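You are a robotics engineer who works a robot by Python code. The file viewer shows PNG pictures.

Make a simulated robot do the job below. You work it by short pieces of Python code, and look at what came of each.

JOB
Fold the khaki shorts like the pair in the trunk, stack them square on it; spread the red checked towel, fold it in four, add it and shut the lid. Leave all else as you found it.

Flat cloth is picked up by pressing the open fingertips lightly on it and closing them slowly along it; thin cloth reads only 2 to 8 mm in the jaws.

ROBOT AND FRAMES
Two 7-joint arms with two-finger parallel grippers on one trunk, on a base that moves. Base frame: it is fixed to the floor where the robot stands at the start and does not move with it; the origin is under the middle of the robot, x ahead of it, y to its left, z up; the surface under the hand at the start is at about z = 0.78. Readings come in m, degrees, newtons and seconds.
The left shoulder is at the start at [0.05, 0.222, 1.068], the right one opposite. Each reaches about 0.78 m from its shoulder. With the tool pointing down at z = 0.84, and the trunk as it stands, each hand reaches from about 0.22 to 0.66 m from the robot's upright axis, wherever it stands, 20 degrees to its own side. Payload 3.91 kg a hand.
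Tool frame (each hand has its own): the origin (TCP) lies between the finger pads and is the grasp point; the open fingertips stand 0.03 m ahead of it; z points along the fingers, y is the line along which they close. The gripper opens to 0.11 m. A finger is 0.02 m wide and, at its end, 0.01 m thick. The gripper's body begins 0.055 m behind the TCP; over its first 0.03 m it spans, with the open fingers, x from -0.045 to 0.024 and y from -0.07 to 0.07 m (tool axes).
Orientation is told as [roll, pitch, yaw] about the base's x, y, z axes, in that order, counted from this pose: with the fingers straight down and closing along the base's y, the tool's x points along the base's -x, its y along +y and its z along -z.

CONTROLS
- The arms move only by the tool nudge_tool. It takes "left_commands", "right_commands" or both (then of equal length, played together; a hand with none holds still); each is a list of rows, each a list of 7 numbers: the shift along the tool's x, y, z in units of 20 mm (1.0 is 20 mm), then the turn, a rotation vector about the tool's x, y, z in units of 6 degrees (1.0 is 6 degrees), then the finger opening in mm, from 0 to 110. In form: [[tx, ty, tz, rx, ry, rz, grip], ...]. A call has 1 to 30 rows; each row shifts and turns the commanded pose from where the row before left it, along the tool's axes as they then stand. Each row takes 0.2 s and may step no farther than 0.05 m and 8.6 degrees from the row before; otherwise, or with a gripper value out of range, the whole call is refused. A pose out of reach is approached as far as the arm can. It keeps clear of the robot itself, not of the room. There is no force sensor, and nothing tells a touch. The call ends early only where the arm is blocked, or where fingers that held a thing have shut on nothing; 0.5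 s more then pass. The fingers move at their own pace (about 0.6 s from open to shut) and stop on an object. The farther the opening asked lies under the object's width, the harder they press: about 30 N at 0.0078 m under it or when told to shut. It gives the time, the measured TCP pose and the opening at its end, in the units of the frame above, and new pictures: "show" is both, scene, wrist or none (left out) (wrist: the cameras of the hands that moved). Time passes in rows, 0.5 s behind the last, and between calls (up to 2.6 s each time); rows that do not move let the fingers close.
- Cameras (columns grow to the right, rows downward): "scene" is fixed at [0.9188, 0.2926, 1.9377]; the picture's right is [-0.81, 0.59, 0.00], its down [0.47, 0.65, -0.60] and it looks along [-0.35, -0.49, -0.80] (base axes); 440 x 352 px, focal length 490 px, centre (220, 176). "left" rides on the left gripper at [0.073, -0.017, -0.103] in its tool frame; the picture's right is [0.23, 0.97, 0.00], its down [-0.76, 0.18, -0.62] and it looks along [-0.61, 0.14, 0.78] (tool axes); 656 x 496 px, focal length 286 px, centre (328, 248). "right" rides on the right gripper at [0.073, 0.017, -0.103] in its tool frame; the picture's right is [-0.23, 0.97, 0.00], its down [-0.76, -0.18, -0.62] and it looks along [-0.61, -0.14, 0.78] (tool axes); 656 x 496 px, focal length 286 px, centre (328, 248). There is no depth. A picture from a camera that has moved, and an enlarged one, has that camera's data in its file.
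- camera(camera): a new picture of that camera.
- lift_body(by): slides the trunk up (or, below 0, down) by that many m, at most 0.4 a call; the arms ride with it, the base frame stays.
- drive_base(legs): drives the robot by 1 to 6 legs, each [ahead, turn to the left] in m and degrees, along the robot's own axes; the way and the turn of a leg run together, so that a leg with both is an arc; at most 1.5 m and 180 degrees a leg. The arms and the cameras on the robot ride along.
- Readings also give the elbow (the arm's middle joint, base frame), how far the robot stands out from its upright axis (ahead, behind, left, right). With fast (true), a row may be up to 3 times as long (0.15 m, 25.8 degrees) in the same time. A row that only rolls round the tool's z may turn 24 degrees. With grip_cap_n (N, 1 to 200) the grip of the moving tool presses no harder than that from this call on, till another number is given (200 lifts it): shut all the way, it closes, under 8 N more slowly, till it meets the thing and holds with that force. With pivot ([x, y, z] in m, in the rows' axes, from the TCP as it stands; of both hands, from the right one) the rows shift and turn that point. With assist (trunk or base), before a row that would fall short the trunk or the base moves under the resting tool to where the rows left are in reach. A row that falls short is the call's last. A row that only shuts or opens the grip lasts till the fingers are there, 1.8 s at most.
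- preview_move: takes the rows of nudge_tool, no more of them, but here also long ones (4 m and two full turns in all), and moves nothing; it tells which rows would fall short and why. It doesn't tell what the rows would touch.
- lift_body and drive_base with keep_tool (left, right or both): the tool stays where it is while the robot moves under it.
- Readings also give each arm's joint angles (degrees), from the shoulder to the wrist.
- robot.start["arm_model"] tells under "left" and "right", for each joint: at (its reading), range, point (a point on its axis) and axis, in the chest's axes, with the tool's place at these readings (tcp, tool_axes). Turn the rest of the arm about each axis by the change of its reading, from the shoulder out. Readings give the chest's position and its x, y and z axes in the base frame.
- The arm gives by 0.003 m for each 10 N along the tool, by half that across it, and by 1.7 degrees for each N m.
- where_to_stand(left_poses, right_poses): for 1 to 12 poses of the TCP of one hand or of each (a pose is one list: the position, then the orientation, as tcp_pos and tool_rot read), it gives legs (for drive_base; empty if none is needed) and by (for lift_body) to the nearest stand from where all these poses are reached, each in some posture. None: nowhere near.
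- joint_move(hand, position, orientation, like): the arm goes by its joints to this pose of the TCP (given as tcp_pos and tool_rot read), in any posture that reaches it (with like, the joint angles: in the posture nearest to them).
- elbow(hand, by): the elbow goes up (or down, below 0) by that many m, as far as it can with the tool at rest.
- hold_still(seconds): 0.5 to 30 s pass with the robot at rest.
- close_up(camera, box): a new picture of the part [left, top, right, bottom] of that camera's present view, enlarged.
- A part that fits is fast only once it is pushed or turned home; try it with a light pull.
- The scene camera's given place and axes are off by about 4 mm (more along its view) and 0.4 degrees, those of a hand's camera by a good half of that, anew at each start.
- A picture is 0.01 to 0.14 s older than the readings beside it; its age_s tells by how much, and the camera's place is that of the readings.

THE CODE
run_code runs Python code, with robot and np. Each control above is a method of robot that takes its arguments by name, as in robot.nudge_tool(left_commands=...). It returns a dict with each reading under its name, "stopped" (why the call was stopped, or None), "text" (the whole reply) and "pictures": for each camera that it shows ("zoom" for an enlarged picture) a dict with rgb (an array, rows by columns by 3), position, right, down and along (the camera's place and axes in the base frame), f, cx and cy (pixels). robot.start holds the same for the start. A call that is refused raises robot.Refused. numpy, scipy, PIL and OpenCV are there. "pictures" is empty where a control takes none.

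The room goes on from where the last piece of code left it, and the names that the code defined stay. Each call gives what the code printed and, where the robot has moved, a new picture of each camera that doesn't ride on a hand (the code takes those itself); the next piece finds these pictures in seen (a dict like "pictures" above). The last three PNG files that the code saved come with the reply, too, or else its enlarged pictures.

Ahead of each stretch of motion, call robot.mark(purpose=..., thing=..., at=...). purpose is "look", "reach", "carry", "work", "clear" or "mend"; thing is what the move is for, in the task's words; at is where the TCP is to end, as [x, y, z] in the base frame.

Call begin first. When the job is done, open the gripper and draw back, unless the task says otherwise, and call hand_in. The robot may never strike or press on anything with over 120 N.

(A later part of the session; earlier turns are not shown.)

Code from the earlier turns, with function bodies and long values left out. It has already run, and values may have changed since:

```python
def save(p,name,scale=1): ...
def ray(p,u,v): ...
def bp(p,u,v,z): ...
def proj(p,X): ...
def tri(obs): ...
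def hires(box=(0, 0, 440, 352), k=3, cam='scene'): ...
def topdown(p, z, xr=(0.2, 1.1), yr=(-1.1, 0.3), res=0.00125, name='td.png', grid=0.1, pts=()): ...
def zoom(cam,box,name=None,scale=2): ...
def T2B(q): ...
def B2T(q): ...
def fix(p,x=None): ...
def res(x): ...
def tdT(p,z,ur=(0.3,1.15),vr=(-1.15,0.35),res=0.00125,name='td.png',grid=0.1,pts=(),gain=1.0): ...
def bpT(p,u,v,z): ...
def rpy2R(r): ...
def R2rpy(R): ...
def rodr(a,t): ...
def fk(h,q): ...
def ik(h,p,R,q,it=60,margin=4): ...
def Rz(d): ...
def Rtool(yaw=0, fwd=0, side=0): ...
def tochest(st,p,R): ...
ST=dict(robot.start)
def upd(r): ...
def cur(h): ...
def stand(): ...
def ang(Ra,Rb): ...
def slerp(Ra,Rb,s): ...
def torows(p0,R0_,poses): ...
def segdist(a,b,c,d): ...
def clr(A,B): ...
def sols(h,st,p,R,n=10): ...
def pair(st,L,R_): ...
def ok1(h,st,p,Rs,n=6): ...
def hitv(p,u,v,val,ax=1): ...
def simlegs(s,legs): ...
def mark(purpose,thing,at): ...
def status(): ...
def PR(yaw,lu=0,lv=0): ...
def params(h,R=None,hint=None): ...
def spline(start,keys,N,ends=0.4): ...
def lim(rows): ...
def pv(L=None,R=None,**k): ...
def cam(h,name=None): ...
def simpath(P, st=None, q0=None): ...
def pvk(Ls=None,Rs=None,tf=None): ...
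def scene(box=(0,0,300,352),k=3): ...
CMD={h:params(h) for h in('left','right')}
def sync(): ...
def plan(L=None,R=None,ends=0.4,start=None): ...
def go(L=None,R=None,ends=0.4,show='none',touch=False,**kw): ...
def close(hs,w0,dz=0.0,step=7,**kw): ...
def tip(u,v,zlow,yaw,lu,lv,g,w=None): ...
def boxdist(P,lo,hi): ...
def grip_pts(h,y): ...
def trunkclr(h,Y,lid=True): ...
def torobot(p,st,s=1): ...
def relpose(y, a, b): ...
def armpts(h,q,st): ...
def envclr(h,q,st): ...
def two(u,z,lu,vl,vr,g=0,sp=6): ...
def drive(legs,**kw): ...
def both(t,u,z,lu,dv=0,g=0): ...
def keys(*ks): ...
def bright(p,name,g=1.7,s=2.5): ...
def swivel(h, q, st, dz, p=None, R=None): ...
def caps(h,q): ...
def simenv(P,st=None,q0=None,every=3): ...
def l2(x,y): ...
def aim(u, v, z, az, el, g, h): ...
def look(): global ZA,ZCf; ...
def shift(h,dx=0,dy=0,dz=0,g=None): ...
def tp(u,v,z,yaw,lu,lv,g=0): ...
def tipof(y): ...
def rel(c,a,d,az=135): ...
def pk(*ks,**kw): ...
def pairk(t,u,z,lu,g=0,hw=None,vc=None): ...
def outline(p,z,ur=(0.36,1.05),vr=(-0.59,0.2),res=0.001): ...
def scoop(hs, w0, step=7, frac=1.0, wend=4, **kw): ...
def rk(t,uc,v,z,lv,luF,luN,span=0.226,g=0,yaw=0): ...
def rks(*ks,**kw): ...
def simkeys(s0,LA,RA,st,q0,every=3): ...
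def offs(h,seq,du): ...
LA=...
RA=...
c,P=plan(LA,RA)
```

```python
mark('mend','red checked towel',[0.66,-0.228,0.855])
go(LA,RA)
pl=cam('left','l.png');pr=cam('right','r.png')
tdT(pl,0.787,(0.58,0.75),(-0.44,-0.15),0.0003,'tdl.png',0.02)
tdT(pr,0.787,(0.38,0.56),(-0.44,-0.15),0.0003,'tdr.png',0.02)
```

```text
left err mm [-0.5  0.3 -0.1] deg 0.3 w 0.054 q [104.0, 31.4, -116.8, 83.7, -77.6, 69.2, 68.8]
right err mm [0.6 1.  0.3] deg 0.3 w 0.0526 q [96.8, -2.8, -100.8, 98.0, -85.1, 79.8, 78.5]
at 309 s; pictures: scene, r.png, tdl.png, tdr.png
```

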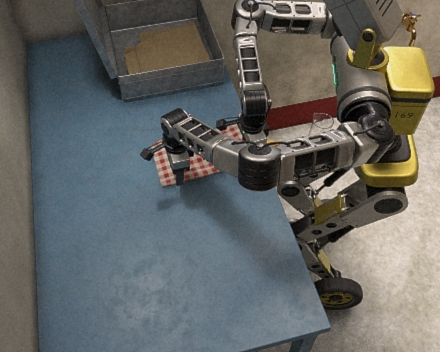

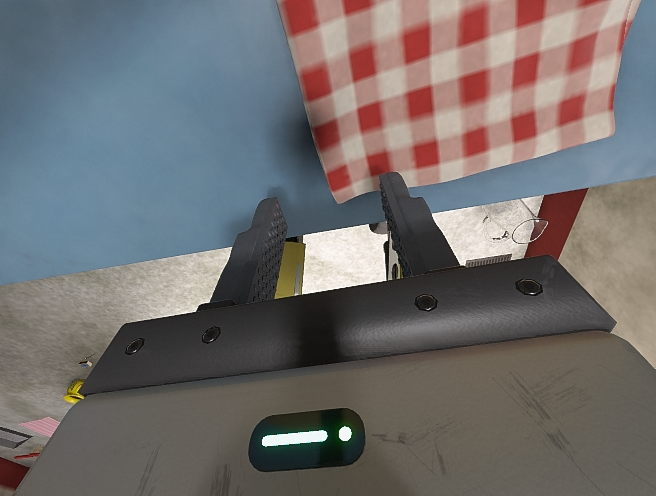

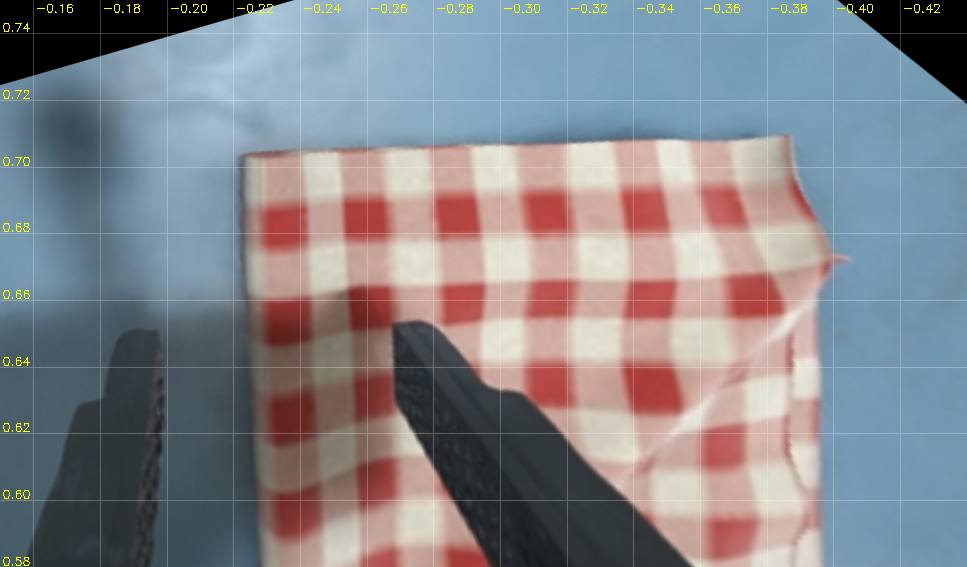

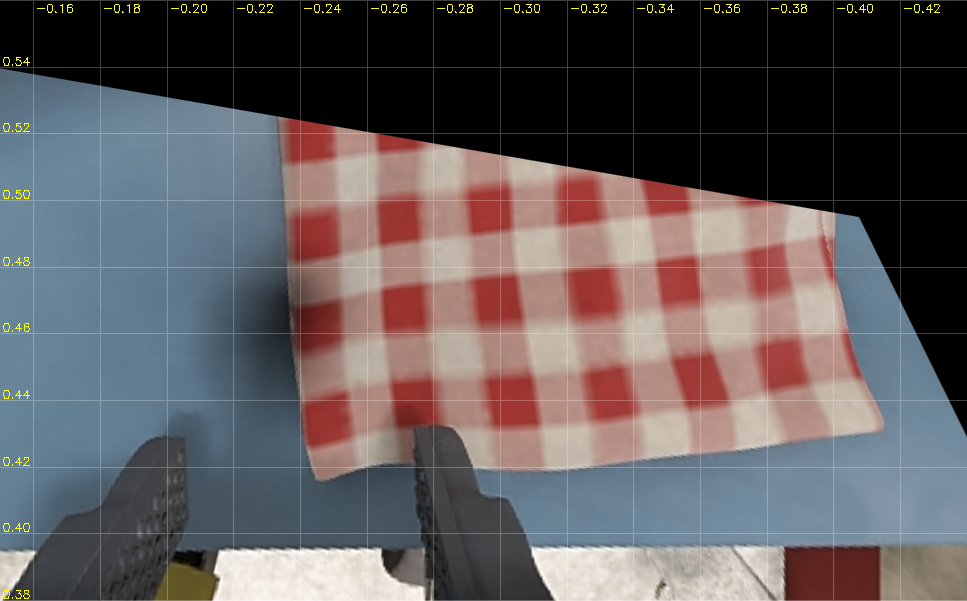

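```python
FP=(0.665,-0.224);NP=(0.438,-0.240)
mark('reach','red checked towel',[*FP,0.812])
go([(4,tip(*FP,0.7797,183,1,-3,47))],[(4,tip(*NP,0.7797,-176,0,-3,47))],touch=True)
scoop({'left':1,'right':1},47,step=8,frac=0.75)
pl=cam('left','l.png');pr=cam('right','r.png')
```

```text
left err mm [-0.5 -0.6  1.3] deg 0.2 w 0.0468 q [98.2, 30.7, -117.0, 79.1, -77.6, 66.2, 65.2]
right err mm [ 0.1 -0.7  1.1] deg 0.3 w 0.0484 q [92.7, -5.0, -105.5, 96.0, -89.1, 77.0, 78.8]
left [ 0.6653 -0.2385  0.8135] 0.0076
right [ 0.4391 -0.2545  0.8133] 0.0076
at 311 s; pictures: scene, l.png, r.png
```

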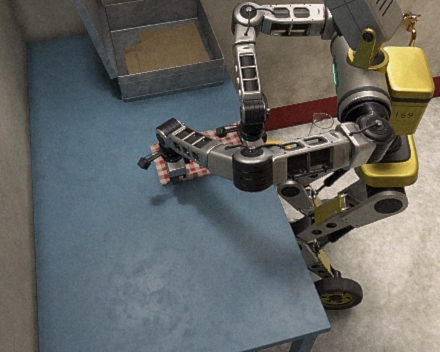

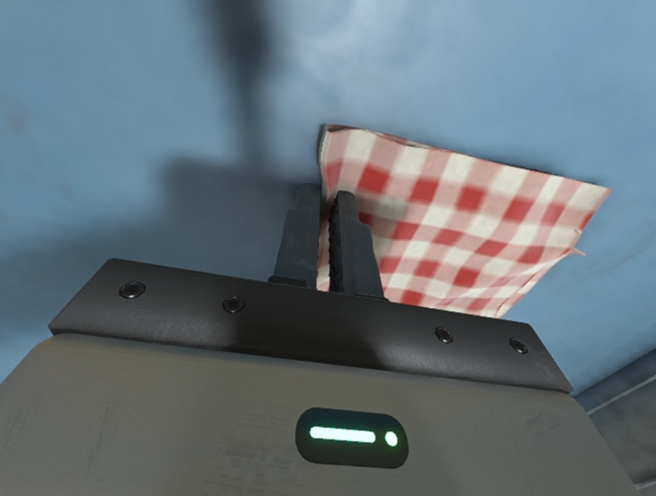

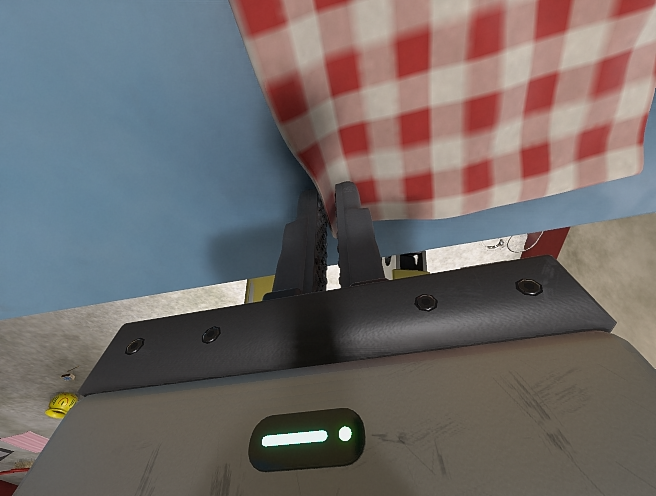

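```python
mark('carry','red checked towel',[0.56,-0.32,1.11])
go([(4,tp(0.666,-0.246,0.83,182,3,-3,0))],[(4,tp(0.440,-0.259,0.83,-177,2,-3,0))])
pl=cam('left','l.png');pr=cam('right','r.png')
```

```text
left err mm [-0.4 -0.4 -0.2] deg 0.2 w 0.0068 q [103.7, 28.3, -116.2, 79.7, -75.3, 69.3, 66.6]
right err mm [-0.  -1.2  0.1] deg 0.4 w 0.004 q [99.1, -0.3, -101.9, 101.6, -85.4, 79.3, 79.4]
at 313 s; pictures: scene, l.png, r.png
```

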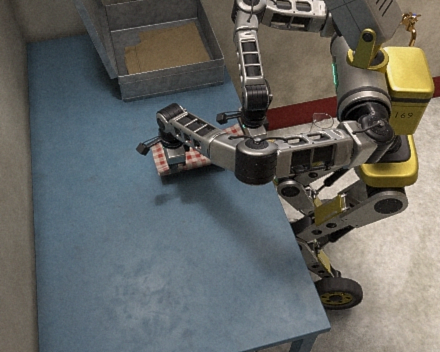

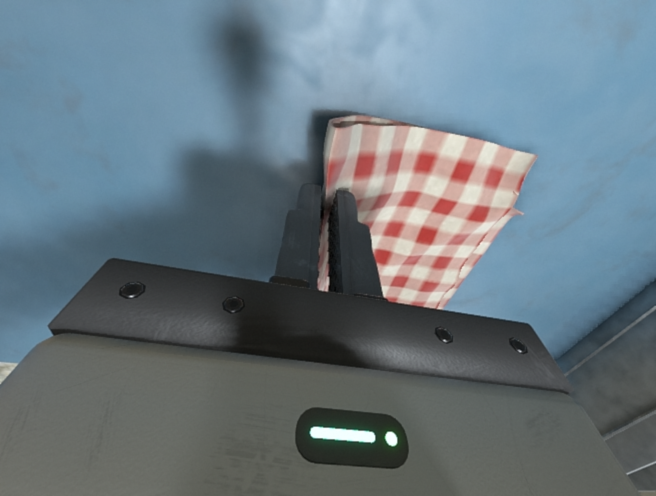

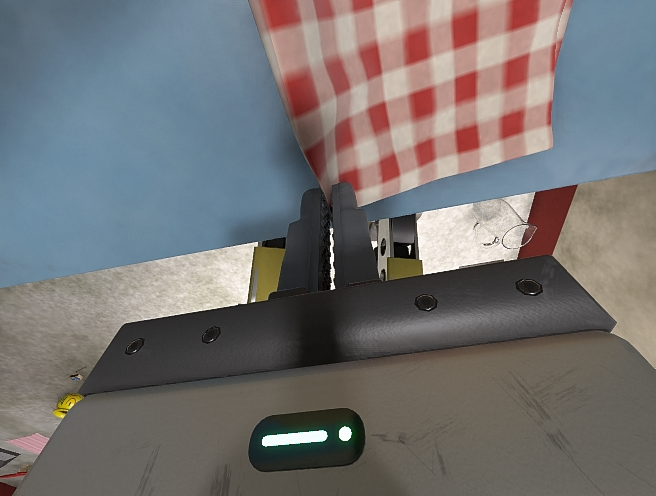

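```python
LA2,RA2=rks((10,0.56,-0.32,1.08,-2,14,8),span=0.226)
c,P=plan(LA2,RA2);print(robot.preview_move(**c)['text'],lim(c['left_commands']),lim(c['right_commands']))
go(LA2,RA2)
pl=cam('left','l.png');pr=cam('right','r.png')
z1=zoom('scene',(125,70,265,155),'z.png',2);bright(z1,'z.png',1.4,2)
```

```text
every row is in reach (np.float64(0.0335), np.float64(1.48)) (np.float64(0.0331), np.float64(0.93))
left err mm [ 0.2 -0.8 -0.1] deg 0.3 w 0.0068 q [123.8, 10.7, -107.0, 56.7, -68.1, 92.0, 60.9]
right err mm [-1.2  0.8  0.5] deg 0.6 w 0.004 q [121.7, 12.1, -80.1, 95.8, -65.3, 101.4, 70.7]
at 316 s; pictures: scene, l.png, r.png, z.png
```

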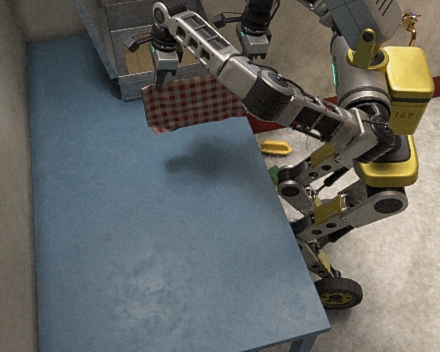

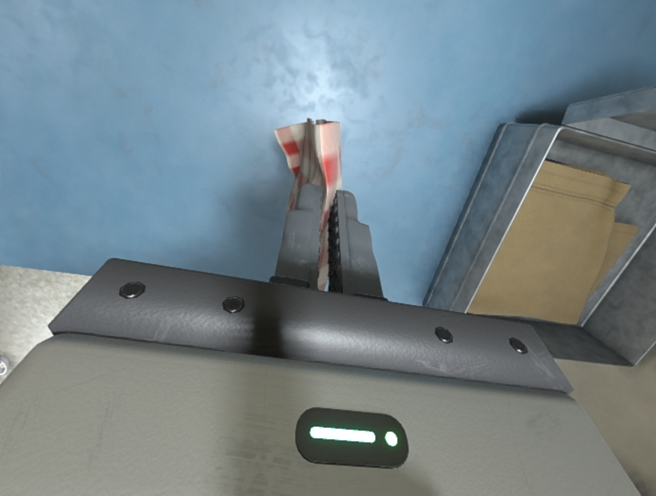

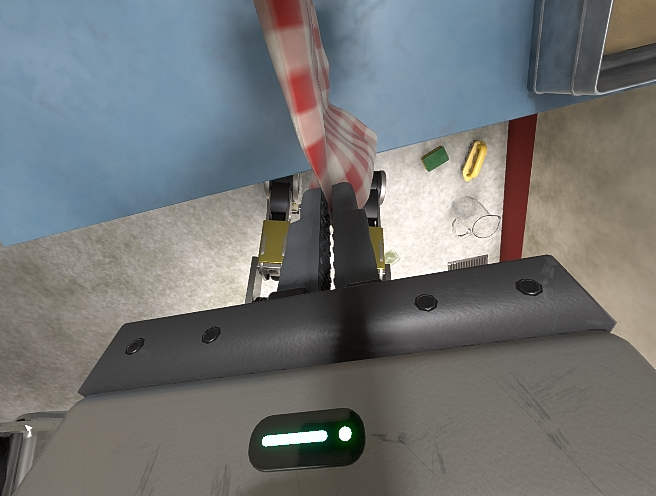

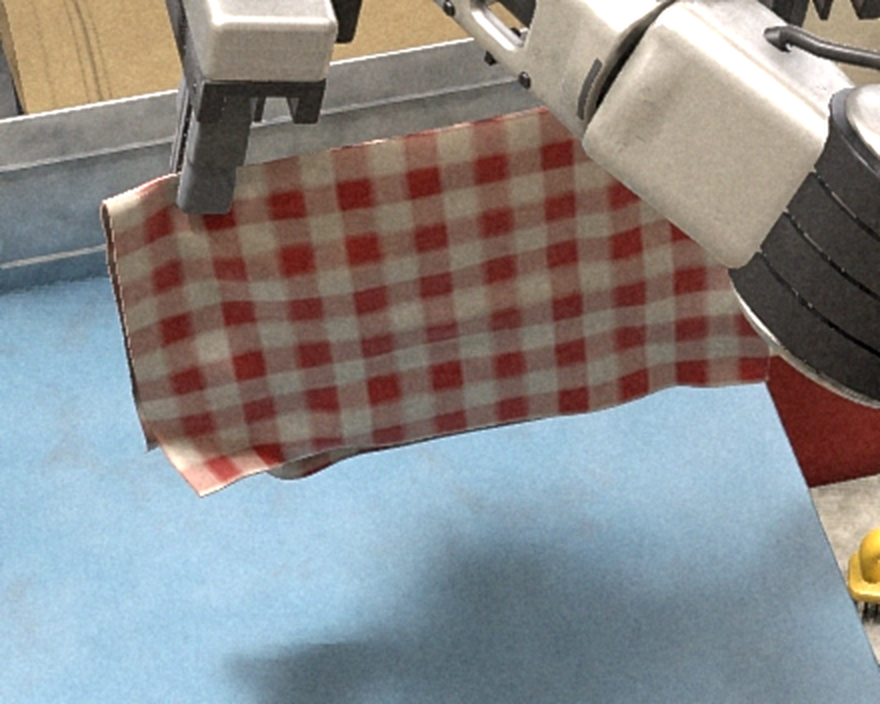

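```python
sA=stand();sB=np.append(simlegs(sA,[[0,-34],[0.15,0]]),sA[3]);print(sB)
s1={h:relpose(CMD[h],sA[:3],sB[:3]) for h in CMD}
q2={h:ST[h+'_joint angles'] for h in CMD}
KT=[(9,0.575,-0.895,1.03,-44,17,5),(12,0.575,-0.895,0.98,-44,17,4),(16,0.575,-0.845,0.955,-38,17,3),(19,0.575,-0.80,0.927,-32,17,2),(22,0.575,-0.755,0.888,-24,17,1),(26,0.575,-0.715,0.842,-13,17,0)]
LA3,RA3=rks(*KT)
P3,q3=simkeys(s1,LA3,RA3,sB,q2,2)
for h in P3: print(h,trunkclr(h,P3[h]))
```

```text
[  0.20180947  -0.34475631 -52.1          1.0715    ]
2 e0.000 aa0.036 body 0.178 0.167 L [0.112, 0.208, 0.189] R [0.305, 0.17, 0.169] [122, 11, -108, 56, -71, 85, 67] [121, 14, -83, 94, -73, 103, 59]
4 e0.000 aa0.031 body 0.178 0.189 L [0.09, 0.189, 0.159] R [0.285, 0.161, 0.159] [119, 10, -108, 53, -74, 72, 76] [119, 17, -89, 92, -86, 103, 39]
6 e0.000 aa0.033 body 0.176 0.193 L [0.067, 0.169, 0.121] R [0.264, 0.151, 0.151] [115, 9, -109, 49, -78, 59, 86] [118, 18, -96, 88, -99, 98, 21]
8 e0.000 aa0.039 body 0.174 0.194 L [0.05, 0.148, 0.091] R [0.249, 0.137, 0.095] [111, 8, -110, 46, -81, 49, 93] [116, 19, -102, 84, -108, 92, 11]
10 e0.000 aa0.040 body 0.176 0.195 L [0.044, 0.125, 0.087] R [0.242, 0.113, 0.087] [109, 8, -112, 48, -83, 45, 96] [114, 19, -104, 85, -111, 90, 12]
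12 e0.000 aa0.038 body 0.178 0.195 L [0.038, 0.096, 0.087] R [0.235, 0.08, 0.087] [106, 9, -114, 50, -86, 42, 100] [111, 19, -106, 86, -113, 89, 15]
14 e0.000 aa0.037 body 0.183 0.194 L [0.037, 0.086, 0.105] R [0.232, 0.068, 0.105] [108, 12, -116, 56, -88, 42, 103] [110, 18, -106, 88, -112, 90, 17]
16 e0.000 aa0.035 body 0.191 0.192 L [0.037, 0.078, 0.136] R [0.229, 0.058, 0.136] [110, 16, -118, 65, -89, 44, 107] [109, 17, -104, 91, -109, 92, 20]
18 e0.000 aa0.033 body 0.197 0.190 L [0.035, 0.067, 0.165] R [0.226, 0.043, 0.141] [112, 19, -120, 72, -90, 46, 109] [108, 16, -103, 92, -106, 93, 23]
20 e0.000 aa0.031 body 0.201 0.188 L [0.034, 0.056, 0.191] R [0.221, 0.027, 0.142] [113, 22, -122, 77, -90, 49, 111] [105, 14, -102, 94, -103, 93, 26]
22 e0.000 aa0.029 body 0.204 0.186 L [0.031, 0.05, 0.209] R [0.215, 0.017, 0.141] [112, 23, -124, 81, -90, 51, 112] [102, 13, -101, 95, -100, 92, 29]
24 e0.000 aa0.027 body 0.203 0.186 L [0.029, 0.039, 0.22] R [0.21, 0.017, 0.14] [111, 23, -126, 81, -89, 55, 111] [98, 13, -100, 94, -98, 90, 29]
26 e0.000 aa0.025 body 0.202 0.185 L [0.027, 0.024, 0.226] R [0.206, 0.017, 0.139] [110, 22, -127, 81, -87, 58, 110] [96, 13, -99, 94, -96, 88, 29]
left [0.114 0.106 0.096 0.085 0.074 0.063 0.054 0.047 0.043 0.041 0.037 0.035
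 0.034 0.034 0.034 0.034 0.033 0.033 0.032 0.031 0.03  0.029 0.028 0.027
 0.026 0.025]
right [0.181 0.177 0.172 0.166 0.16  0.154 0.123 0.101 0.092 0.092 0.093 0.083
 0.076 0.071 0.066 0.061 0.054 0.046 0.039 0.031 0.027 0.027 0.027 0.026
 0.02  0.015]
at 316 s; pictures: none, as the robot has not moved
```

```python
mark('carry','red checked towel',[0.575,-0.715,0.872])
drive([[0,-34],[0.15,0]])
pl=cam('left','l.png');pr=cam('right','r.png')
ps=scene();save(ps,'s.png')
```

```text
None []
left T [ 0.6075 -0.738   1.1089] z-axis [ 0.18 -0.16 -0.97] y-axis [-0.57 -0.82  0.03] w 0.0066 q [123.8, 10.7, -107.0, 56.7, -68.3, 92.1, 60.7]
right T [ 0.4232 -0.6094  1.1096] z-axis [ 0.1  -0.11 -0.99] y-axis [-0.57 -0.82  0.03] w 0.004 q [121.5, 12.3, -80.0, 96.1, -65.4, 100.9, 70.8]
stand [  0.202  -0.346 -52.7     1.072] clock 319.8 trunk [-0.313, 0.169]
at 321 s; pictures: scene, l.png, r.png, s.png
```

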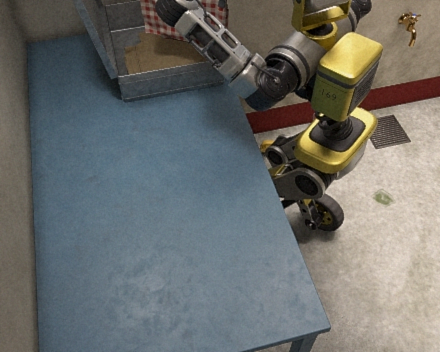

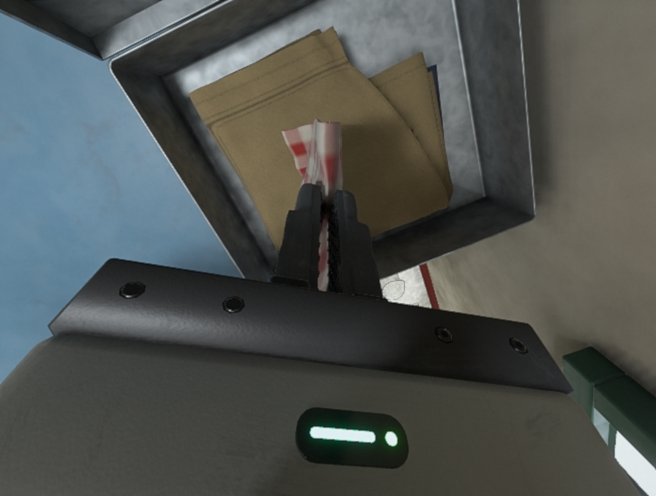

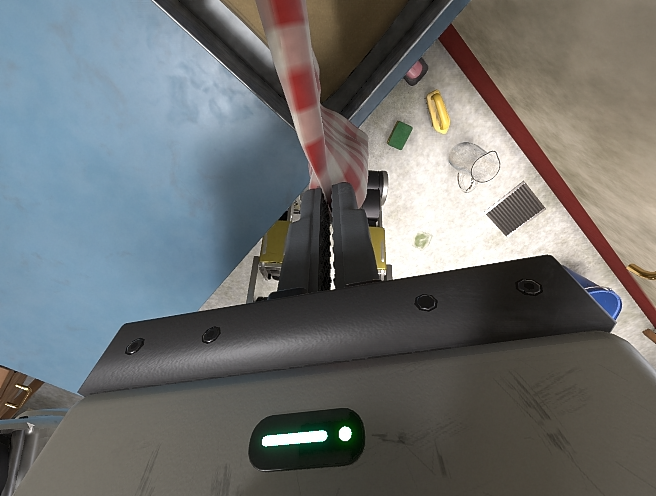

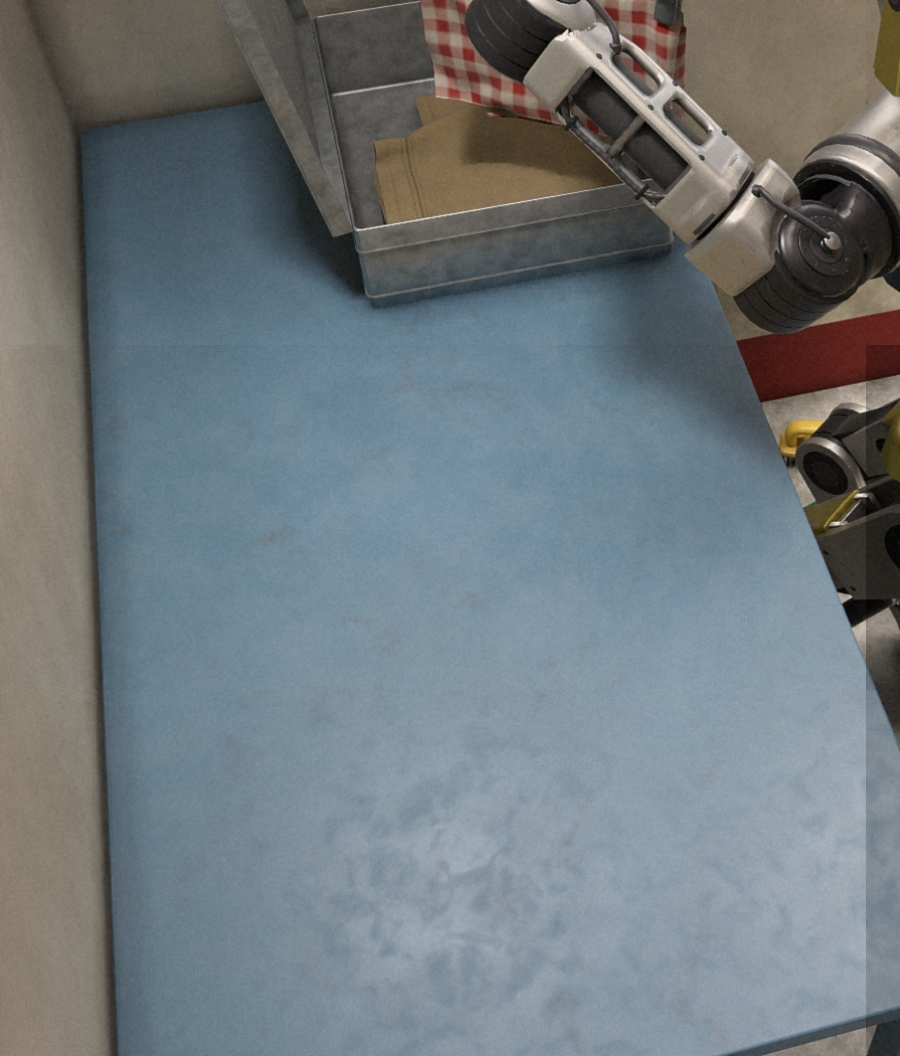

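```python
tdT(pl,0.893,(0.38,0.82),(-1.03,-0.55),0.0006,'tdl.png',0.02,gain=1.5)
for xy in [(108,62),(534,217)]: print('rim',bpT(pl,*xy,0.893).round(4))
zl=zoom('left',(170,10,470,230));bright(zl,'zl.png',1.6,2)
zs=fix(zoom('scene',(112,25,172,78)));bright(zs,'z.png',1.3,2)
```

```text
rim [ 0.7634 -0.5977  0.893 ]
rim [ 0.4301 -0.9776  0.893 ]
at 321 s; pictures: tdl.png, zl.png, z.png
```

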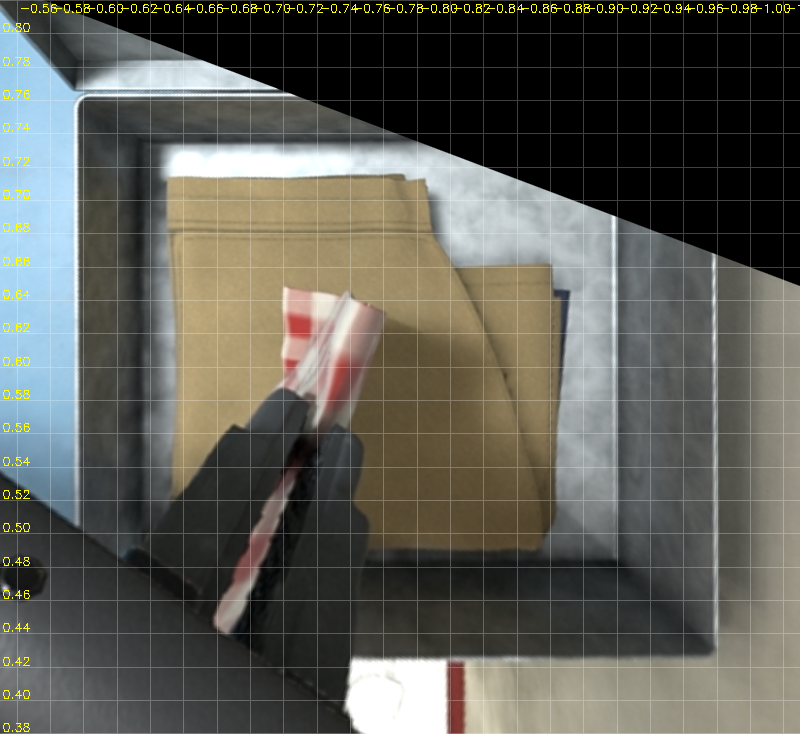

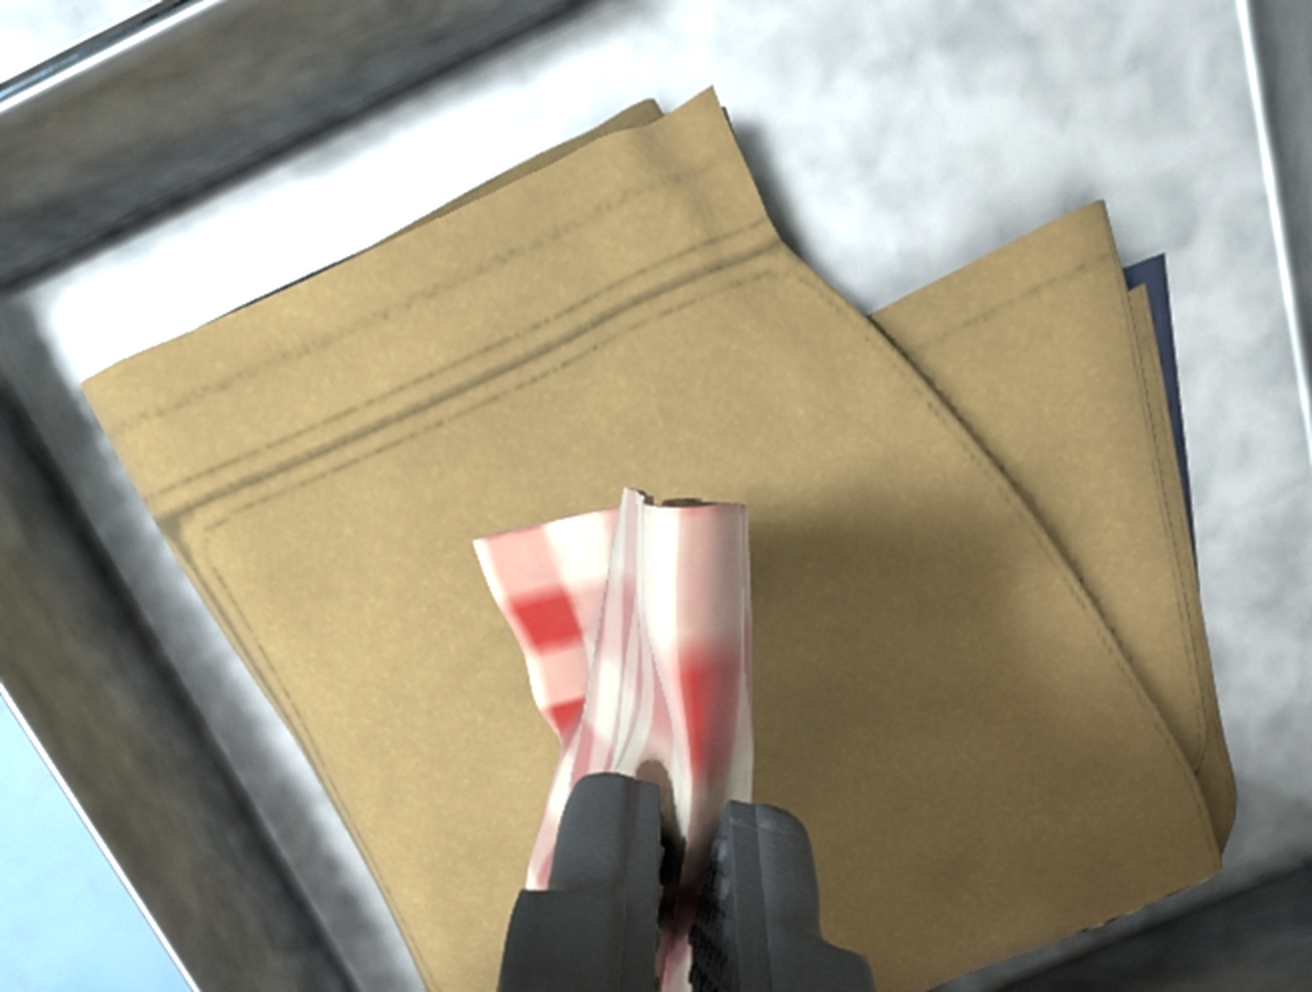

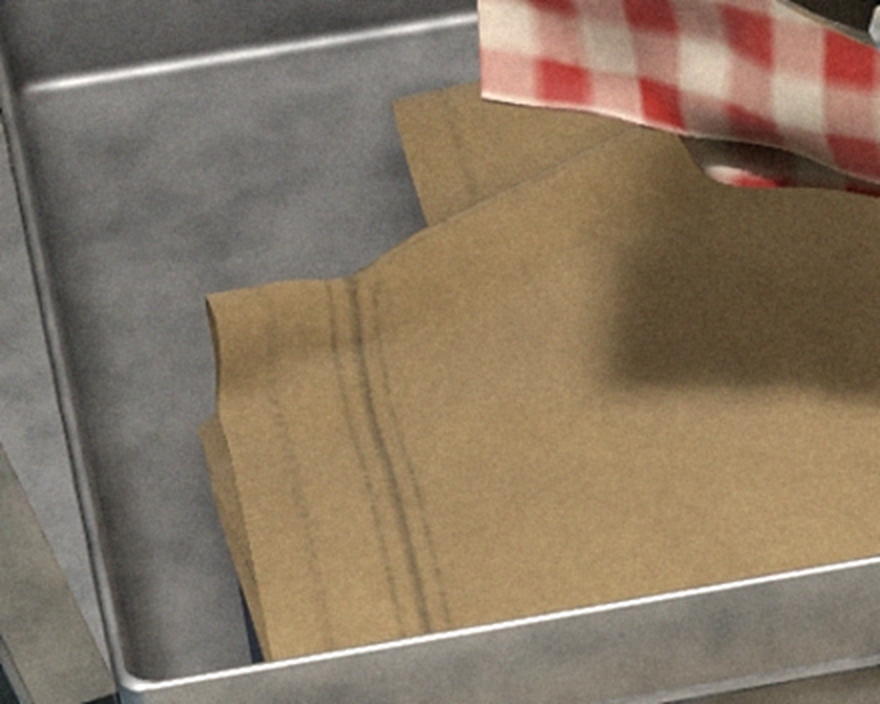

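```python
for nm,a,b in [('waist corner',(713,88),(206,296)),('waist corner 2',(652,99),(199,427)),('leg corner',(1102,201),(392,102)),('band',(777,242),(352,278)),('crossing',(870,316),(428,226))]:
    o=tri([(zl,a[0]/2,a[1]/2),(zs,b[0]/2,b[1]/2)])
    print(nm,B2T(o[0]).round(4),o[1])
tdT(pl,0.812,(0.40,0.80),(-1.0,-0.58),0.0006,'tdl.png',0.05,gain=1.5)
```

```text
waist corner [ 0.7223 -0.8154  0.8324] [array([0.2, 1.2]), array([-1. ,  0.2])]
waist corner 2 [ 0.7311 -0.8043  0.8   ] [array([0.3, 1.7]), array([-1.5,  0.1])]
leg corner [ 0.6613 -0.9136  0.8102] [array([0.3, 2.3]), array([-2.1,  0.4])]
band [ 0.6847 -0.8202  0.8269] [array([0.5, 2.8]), array([-2.6,  0.3])]
crossing [ 0.6602 -0.8392  0.8245] [array([-0. , -0.3]), array([0.2, 0.3])]
at 321 s; pictures: tdl.png
```

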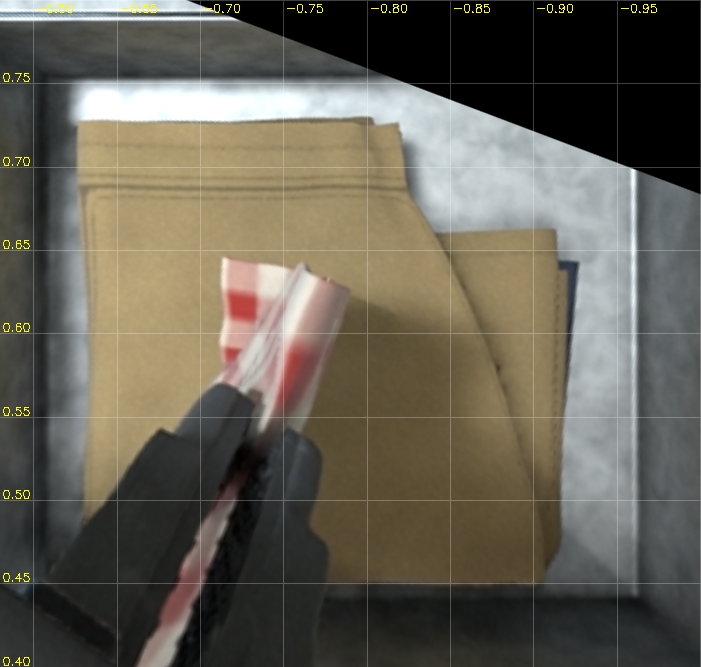

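```python
uc=0.579
KT=[(9,uc,-0.875,1.035,-42,17,5),(12,uc,-0.878,0.988,-42,17,4),(16,uc,-0.83,0.961,-37,17,3),(19,uc,-0.782,0.931,-31,17,2),(22,uc,-0.733,0.890,-23,17,1),(26,uc,-0.686,0.842,-13,17,0)]
LA3,RA3=rks(*KT)
c,P=plan(LA3,RA3);print(robot.preview_move(**c)['text'],lim(c['left_commands']),lim(c['right_commands']))
q3=simenv(P,every=2)
for h in P: print(h,trunkclr(h,P[h]))
```

```text
every row is in reach (np.float64(0.0222), np.float64(7.7)) (np.float64(0.0386), np.float64(7.94))
2 e0.000 aa0.037 body 0.180 0.165 L [0.115, 0.21, 0.188] R [0.307, 0.17, 0.169] [123, 12, -108, 57, -71, 85, 67] [121, 13, -83, 94, -72, 103, 59]
4 e0.000 aa0.031 body 0.183 0.187 L [0.091, 0.191, 0.166] R [0.285, 0.163, 0.162] [120, 13, -109, 57, -75, 73, 77] [120, 15, -88, 91, -85, 103, 40]
6 e0.000 aa0.033 body 0.184 0.189 L [0.066, 0.17, 0.138] R [0.263, 0.154, 0.156] [117, 13, -110, 55, -79, 61, 87] [118, 16, -95, 87, -97, 99, 22]
8 e0.000 aa0.039 body 0.184 0.190 L [0.048, 0.151, 0.112] R [0.247, 0.142, 0.116] [113, 13, -111, 53, -82, 52, 95] [117, 16, -100, 84, -106, 94, 12]
10 e0.000 aa0.039 body 0.184 0.191 L [0.042, 0.129, 0.105] R [0.24, 0.12, 0.105] [111, 13, -112, 54, -84, 48, 98] [115, 17, -103, 85, -108, 92, 12]
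12 e0.000 aa0.038 body 0.185 0.191 L [0.036, 0.101, 0.104] R [0.233, 0.089, 0.104] [109, 13, -114, 56, -87, 44, 101] [112, 16, -105, 86, -110, 90, 15]
14 e0.000 aa0.037 body 0.190 0.190 L [0.035, 0.089, 0.121] R [0.229, 0.076, 0.121] [110, 16, -116, 61, -88, 44, 104] [111, 16, -104, 88, -109, 91, 17]
16 e0.000 aa0.035 body 0.197 0.188 L [0.034, 0.079, 0.151] R [0.227, 0.065, 0.145] [112, 20, -118, 69, -90, 46, 108] [110, 15, -103, 90, -106, 93, 21]
18 e0.000 aa0.033 body 0.203 0.185 L [0.033, 0.067, 0.182] R [0.223, 0.05, 0.147] [113, 23, -120, 76, -91, 48, 110] [108, 13, -102, 92, -104, 94, 24]
20 e0.000 aa0.030 body 0.208 0.182 L [0.031, 0.054, 0.208] R [0.217, 0.032, 0.148] [114, 26, -122, 82, -92, 50, 112] [106, 12, -101, 94, -101, 94, 28]
22 e0.000 aa0.028 body 0.211 0.180 L [0.028, 0.046, 0.229] R [0.212, 0.021, 0.149] [114, 28, -125, 86, -92, 53, 113] [102, 10, -100, 95, -99, 92, 31]
24 e0.000 aa0.027 body 0.212 0.179 L [0.025, 0.026, 0.245] R [0.206, 0.021, 0.149] [113, 28, -127, 88, -91, 56, 113] [99, 9, -99, 95, -97, 90, 33]
26 e0.000 aa0.025 body 0.212 0.178 L [0.023, 0.007, 0.255] R [0.202, 0.014, 0.149] [112, 28, -128, 89, -91, 57, 113] [96, 9, -99, 94, -96, 88, 33]
left [0.118 0.109 0.098 0.086 0.073 0.062 0.052 0.045 0.041 0.039 0.036 0.033
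 0.032 0.032 0.032 0.031 0.031 0.03  0.029 0.028 0.027 0.026 0.025 0.017
 0.004 0.   ]
right [0.181 0.177 0.172 0.168 0.163 0.157 0.143 0.121 0.112 0.111 0.106 0.092
 0.085 0.079 0.074 0.068 0.061 0.052 0.044 0.036 0.031 0.031 0.031 0.028
 0.02  0.015]
at 321 s; pictures: scene
```

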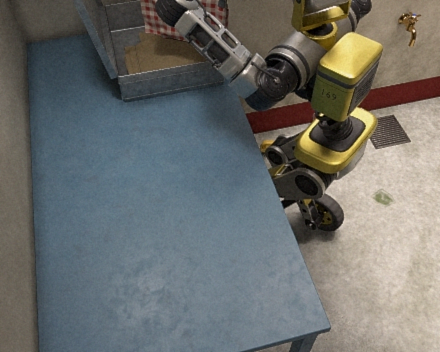

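```python
KT=[(9,uc,-0.878,1.035,-42,17,5),(12,uc,-0.881,0.988,-42,17,4),(16,uc,-0.835,0.961,-36,17,3),(19,uc,-0.789,0.931,-28,17,2),(22,uc,-0.742,0.890,-18,17,1),(26,uc,-0.697,0.843,-4,17,0)]
LA3,RA3=rks(*KT)
c,P=plan(LA3,RA3);print(robot.preview_move(**c)['text'],lim(c['left_commands']),lim(c['right_commands']))
q3=simenv(P,every=4)
for h in P: print(h,trunkclr(h,P[h]))
rel=[rk(2,uc,-0.691,0.843,-1,17,0,g=22),rk(5,uc,-0.668,0.850,4,17,0,g=24),rk(9,uc-0.005,-0.665,0.93,0,16,0,g=30)]
LA4,RA4=[x[0] for x in rel],[x[1] for x in rel]
P4,q4=simkeys({h:P[h][-1] for h in P},LA4,RA4,stand(),q3,2)
for h in P4: print(h,trunkclr(h,P4[h]))
```

```text
every row is in reach (np.float64(0.0225), np.float64(7.7)) (np.float64(0.0391), np.float64(7.94))
4 e0.000 aa0.031 body 0.182 0.187 L [0.091, 0.191, 0.164] R [0.285, 0.163, 0.162] [120, 12, -109, 56, -75, 73, 76] [120, 15, -88, 91, -85, 103, 40]
8 e0.000 aa0.039 body 0.183 0.190 L [0.048, 0.151, 0.109] R [0.247, 0.142, 0.113] [113, 12, -111, 52, -82, 52, 94] [117, 17, -101, 84, -106, 94, 12]
12 e0.000 aa0.038 body 0.184 0.191 L [0.036, 0.101, 0.101] R [0.233, 0.089, 0.101] [108, 12, -114, 54, -86, 44, 100] [112, 17, -105, 85, -110, 90, 15]
16 e0.000 aa0.035 body 0.195 0.189 L [0.035, 0.079, 0.146] R [0.227, 0.065, 0.144] [111, 18, -117, 67, -88, 48, 106] [110, 15, -103, 89, -106, 92, 19]
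20 e0.000 aa0.030 body 0.202 0.186 L [0.032, 0.054, 0.193] R [0.218, 0.032, 0.143] [113, 23, -121, 76, -87, 54, 108] [105, 13, -100, 91, -99, 92, 24]
24 e0.000 aa0.026 body 0.202 0.185 L [0.027, 0.045, 0.22] R [0.206, 0.021, 0.139] [111, 22, -125, 78, -84, 63, 106] [97, 13, -97, 91, -92, 88, 26]
26 e0.000 aa0.025 body 0.200 0.185 L [0.025, 0.03, 0.226] R [0.202, 0.021, 0.138] [109, 21, -126, 77, -83, 67, 105] [94, 13, -96, 90, -90, 86, 25]
left [0.118 0.109 0.098 0.086 0.073 0.062 0.052 0.045 0.041 0.039 0.036 0.033
 0.032 0.032 0.032 0.032 0.032 0.031 0.031 0.03  0.029 0.028 0.027 0.026
 0.025 0.022]
right [0.181 0.177 0.172 0.168 0.163 0.157 0.14  0.118 0.109 0.108 0.106 0.092
 0.085 0.079 0.074 0.068 0.061 0.053 0.045 0.037 0.032 0.031 0.031 0.031
 0.031 0.029]
2 e0.000 aa0.025 body 0.198 0.186 L [0.025, 0.031, 0.226] R [0.202, 0.021, 0.136] [109, 20, -127, 75, -81, 70, 103] [93, 13, -95, 90, -88, 86, 24]
4 e0.000 aa0.025 body 0.198 0.186 L [0.026, 0.031, 0.235] R [0.202, 0.021, 0.136] [110, 20, -127, 76, -80, 74, 103] [92, 13, -94, 90, -85, 86, 24]
6 e0.000 aa0.025 body 0.200 0.186 L [0.029, 0.043, 0.242] R [0.206, 0.02, 0.137] [112, 21, -127, 78, -79, 75, 102] [94, 13, -92, 91, -83, 87, 25]
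8 e0.000 aa0.027 body 0.204 0.185 L [0.039, 0.048, 0.248] R [0.218, 0.028, 0.141] [118, 24, -124, 80, -76, 78, 101] [99, 12, -89, 91, -80, 92, 27]
9 e0.000 aa0.028 body 0.204 0.184 L [0.042, 0.056, 0.25] R [0.222, 0.038, 0.143] [120, 24, -124, 81, -76, 79, 101] [101, 12, -88, 91, -79, 94, 27]
left [0.022 0.022 0.022 0.024 0.026 0.029 0.034 0.039 0.043]
right [0.031 0.031 0.031 0.031 0.031 0.03  0.029 0.033 0.044]
at 321 s; pictures: scene
```

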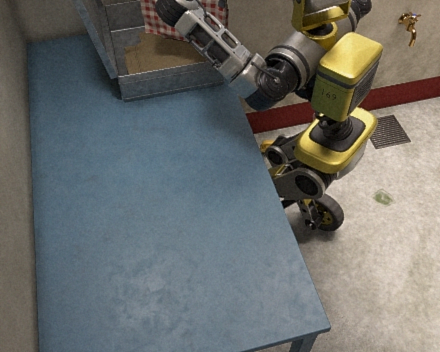

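```python
LA3,RA3=rks((9,uc,-0.878,1.035,-42,17,5),(12,uc,-0.881,0.988,-42,17,4),(16,uc,-0.835,0.961,-36,17,3),(19,uc,-0.789,0.934,-29,17,2))
c,P=plan(LA3,RA3);print(lim(c['left_commands']),lim(c['right_commands']))
go(LA3,RA3)
pl=cam('left','l.png');pr=cam('right','r.png')
zs=fix(zoom('scene',(105,0,235,104)));bright(zs,'z.png',1.3,2)
```

```text
(np.float64(0.0225), np.float64(7.7)) (np.float64(0.0391), np.float64(7.94))
left err mm [-0.  -0.2  0.4] deg 0.3 w 0.0062 q [112.8, 22.4, -119.4, 75.1, -88.9, 51.8, 107.7]
right err mm [ 0.2  0.1 -0.3] deg 0.1 w 0.004 q [109.3, 13.1, -103.7, 91.6, -98.7, 90.6, 24.3]
at 326 s; pictures: scene, l.png, r.png, z.png
```

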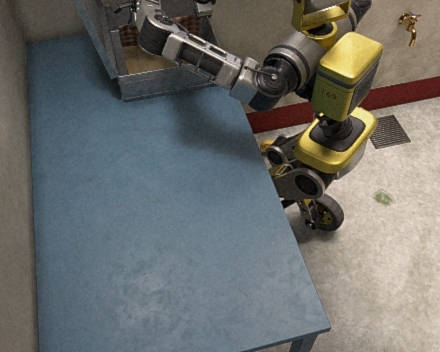

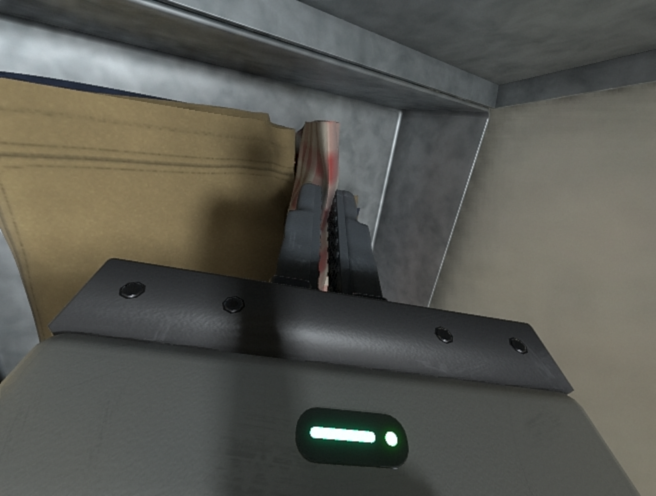

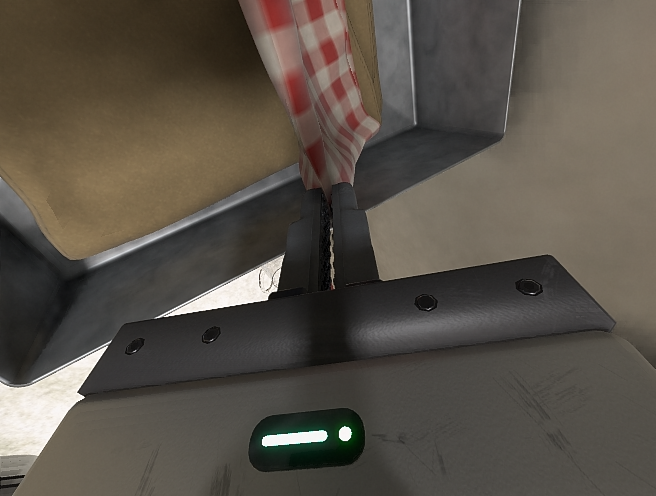

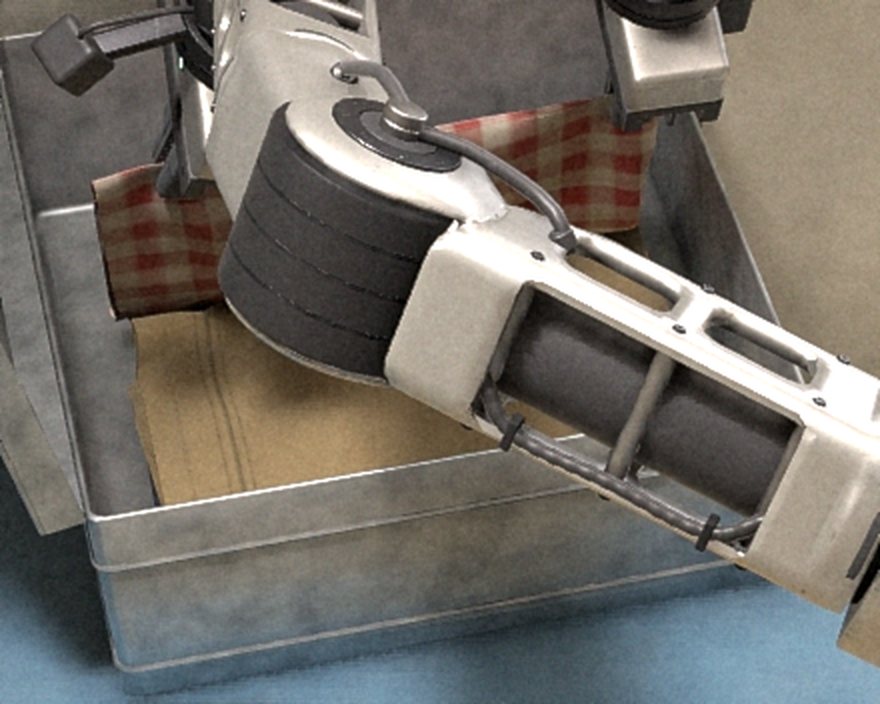

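```python
zs=fix(zoom('scene',(112,22,152,58)));bright(zs,'z.png',1.7,2)
zl=zoom('left',(250,100,380,210));bright(zl,'zl.png',1.7,1)
```

```text
at 326 s; pictures: z.png, zl.png
```

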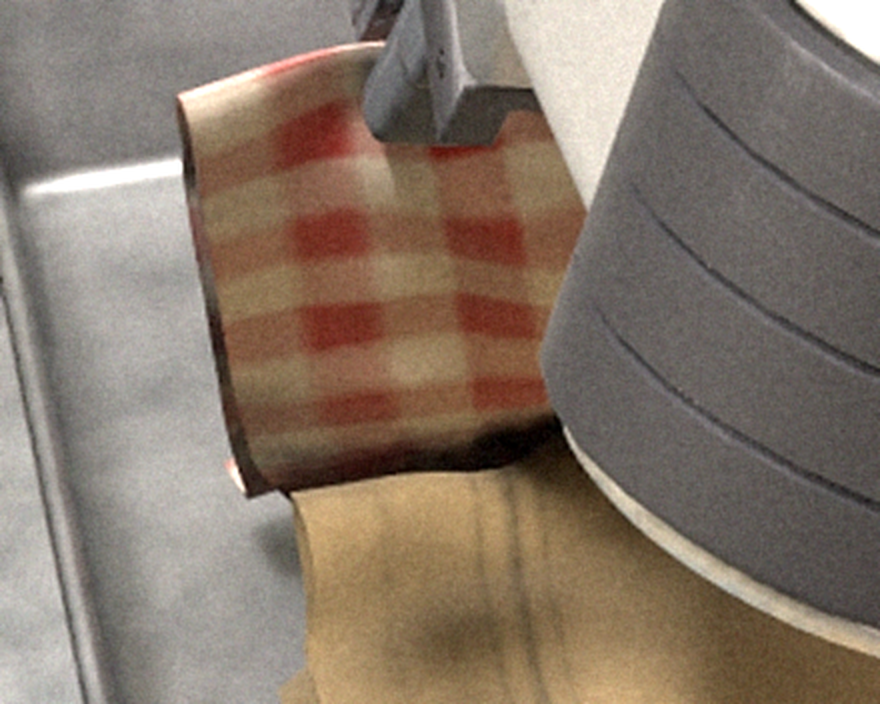

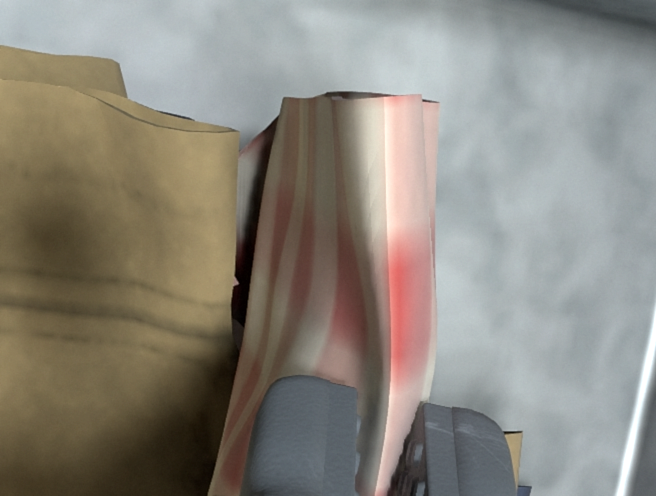

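```python
LA3,RA3=rks((4,uc,-0.738,0.897,-17,17,1),(9,uc,-0.678,0.842,-1,17,0))
c,P=plan(LA3,RA3);print(robot.preview_move(**c)['text'],lim(c['left_commands']),lim(c['right_commands']))
q3=simenv(P,every=3)
for h in P: print(h,trunkclr(h,P[h]))
rel=[rk(2,uc,-0.673,0.842,1,17,0,g=22),rk(5,uc,-0.655,0.850,5,17,0,g=24),rk(9,uc-0.005,-0.655,0.93,0,16,0,g=30)]
LA4,RA4=[x[0] for x in rel],[x[1] for x in rel]
P4,q4=simkeys({h:P[h][-1] for h in P},LA4,RA4,stand(),q3,2)
for h in P4: print(h,trunkclr(h,P4[h]))
```

```text
every row is in reach (np.float64(0.0178), np.float64(3.79)) (np.float64(0.0177), np.float64(3.81))
3 e0.000 aa0.029 body 0.204 0.184 L [0.032, 0.05, 0.205] R [0.216, 0.027, 0.146] [113, 24, -122, 78, -87, 58, 107] [106, 12, -101, 92, -94, 89, 26]
6 e0.000 aa0.026 body 0.204 0.184 L [0.029, 0.046, 0.224] R [0.208, 0.021, 0.142] [112, 23, -124, 80, -84, 65, 106] [100, 12, -99, 92, -89, 86, 26]
9 e0.000 aa0.025 body 0.202 0.184 L [0.025, 0.023, 0.239] R [0.202, 0.021, 0.14] [110, 22, -127, 79, -83, 69, 105] [95, 12, -98, 91, -86, 83, 26]
left [0.03  0.03  0.03  0.03  0.029 0.028 0.027 0.021 0.015]
right [0.043 0.037 0.033 0.031 0.031 0.031 0.031 0.031 0.031]
2 e0.000 aa0.025 body 0.201 0.184 L [0.025, 0.024, 0.24] R [0.202, 0.021, 0.139] [110, 22, -127, 78, -82, 71, 104] [95, 12, -98, 91, -85, 83, 25]
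4 e0.000 aa0.025 body 0.202 0.185 L [0.026, 0.026, 0.247] R [0.202, 0.021, 0.138] [111, 22, -127, 79, -80, 74, 104] [94, 12, -96, 91, -82, 83, 25]
6 e0.000 aa0.025 body 0.203 0.184 L [0.029, 0.031, 0.253] R [0.206, 0.02, 0.139] [113, 23, -127, 81, -79, 76, 103] [96, 12, -95, 92, -81, 84, 26]
8 e0.000 aa0.027 body 0.207 0.183 L [0.039, 0.039, 0.258] R [0.218, 0.028, 0.144] [119, 26, -124, 83, -77, 78, 102] [102, 12, -92, 92, -78, 89, 28]
9 e0.000 aa0.028 body 0.207 0.182 L [0.042, 0.048, 0.26] R [0.222, 0.038, 0.146] [120, 26, -124, 84, -76, 79, 102] [103, 12, -91, 92, -77, 91, 28]
left [0.016 0.017 0.02  0.025 0.026 0.024 0.027 0.032 0.042]
right [0.031 0.031 0.031 0.03  0.026 0.024 0.027 0.033 0.044]
at 326 s; pictures: scene
```

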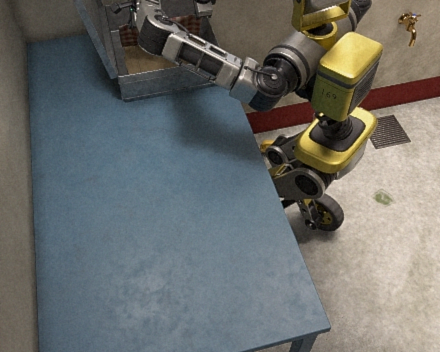

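```python
go(LA3,RA3)
pl=cam('left','l.png');pr=cam('right','r.png')
bright(pl,'l.png',1.5,1)
zs=fix(zoom('scene',(105,15,235,119)));bright(zs,'z.png',1.3,2)
```

```text
left err mm [-0.7  0.3 -0.1] deg 0.2 w 0.004 q [109.5, 22.1, -125.9, 79.1, -83.1, 70.1, 105.4]
right err mm [-0.2 -0.5  0.1] deg 0.2 w 0.0036 q [95.0, 12.3, -98.0, 91.2, -86.0, 83.5, 26.1]
at 328 s; pictures: scene, r.png, l.png, z.png
```

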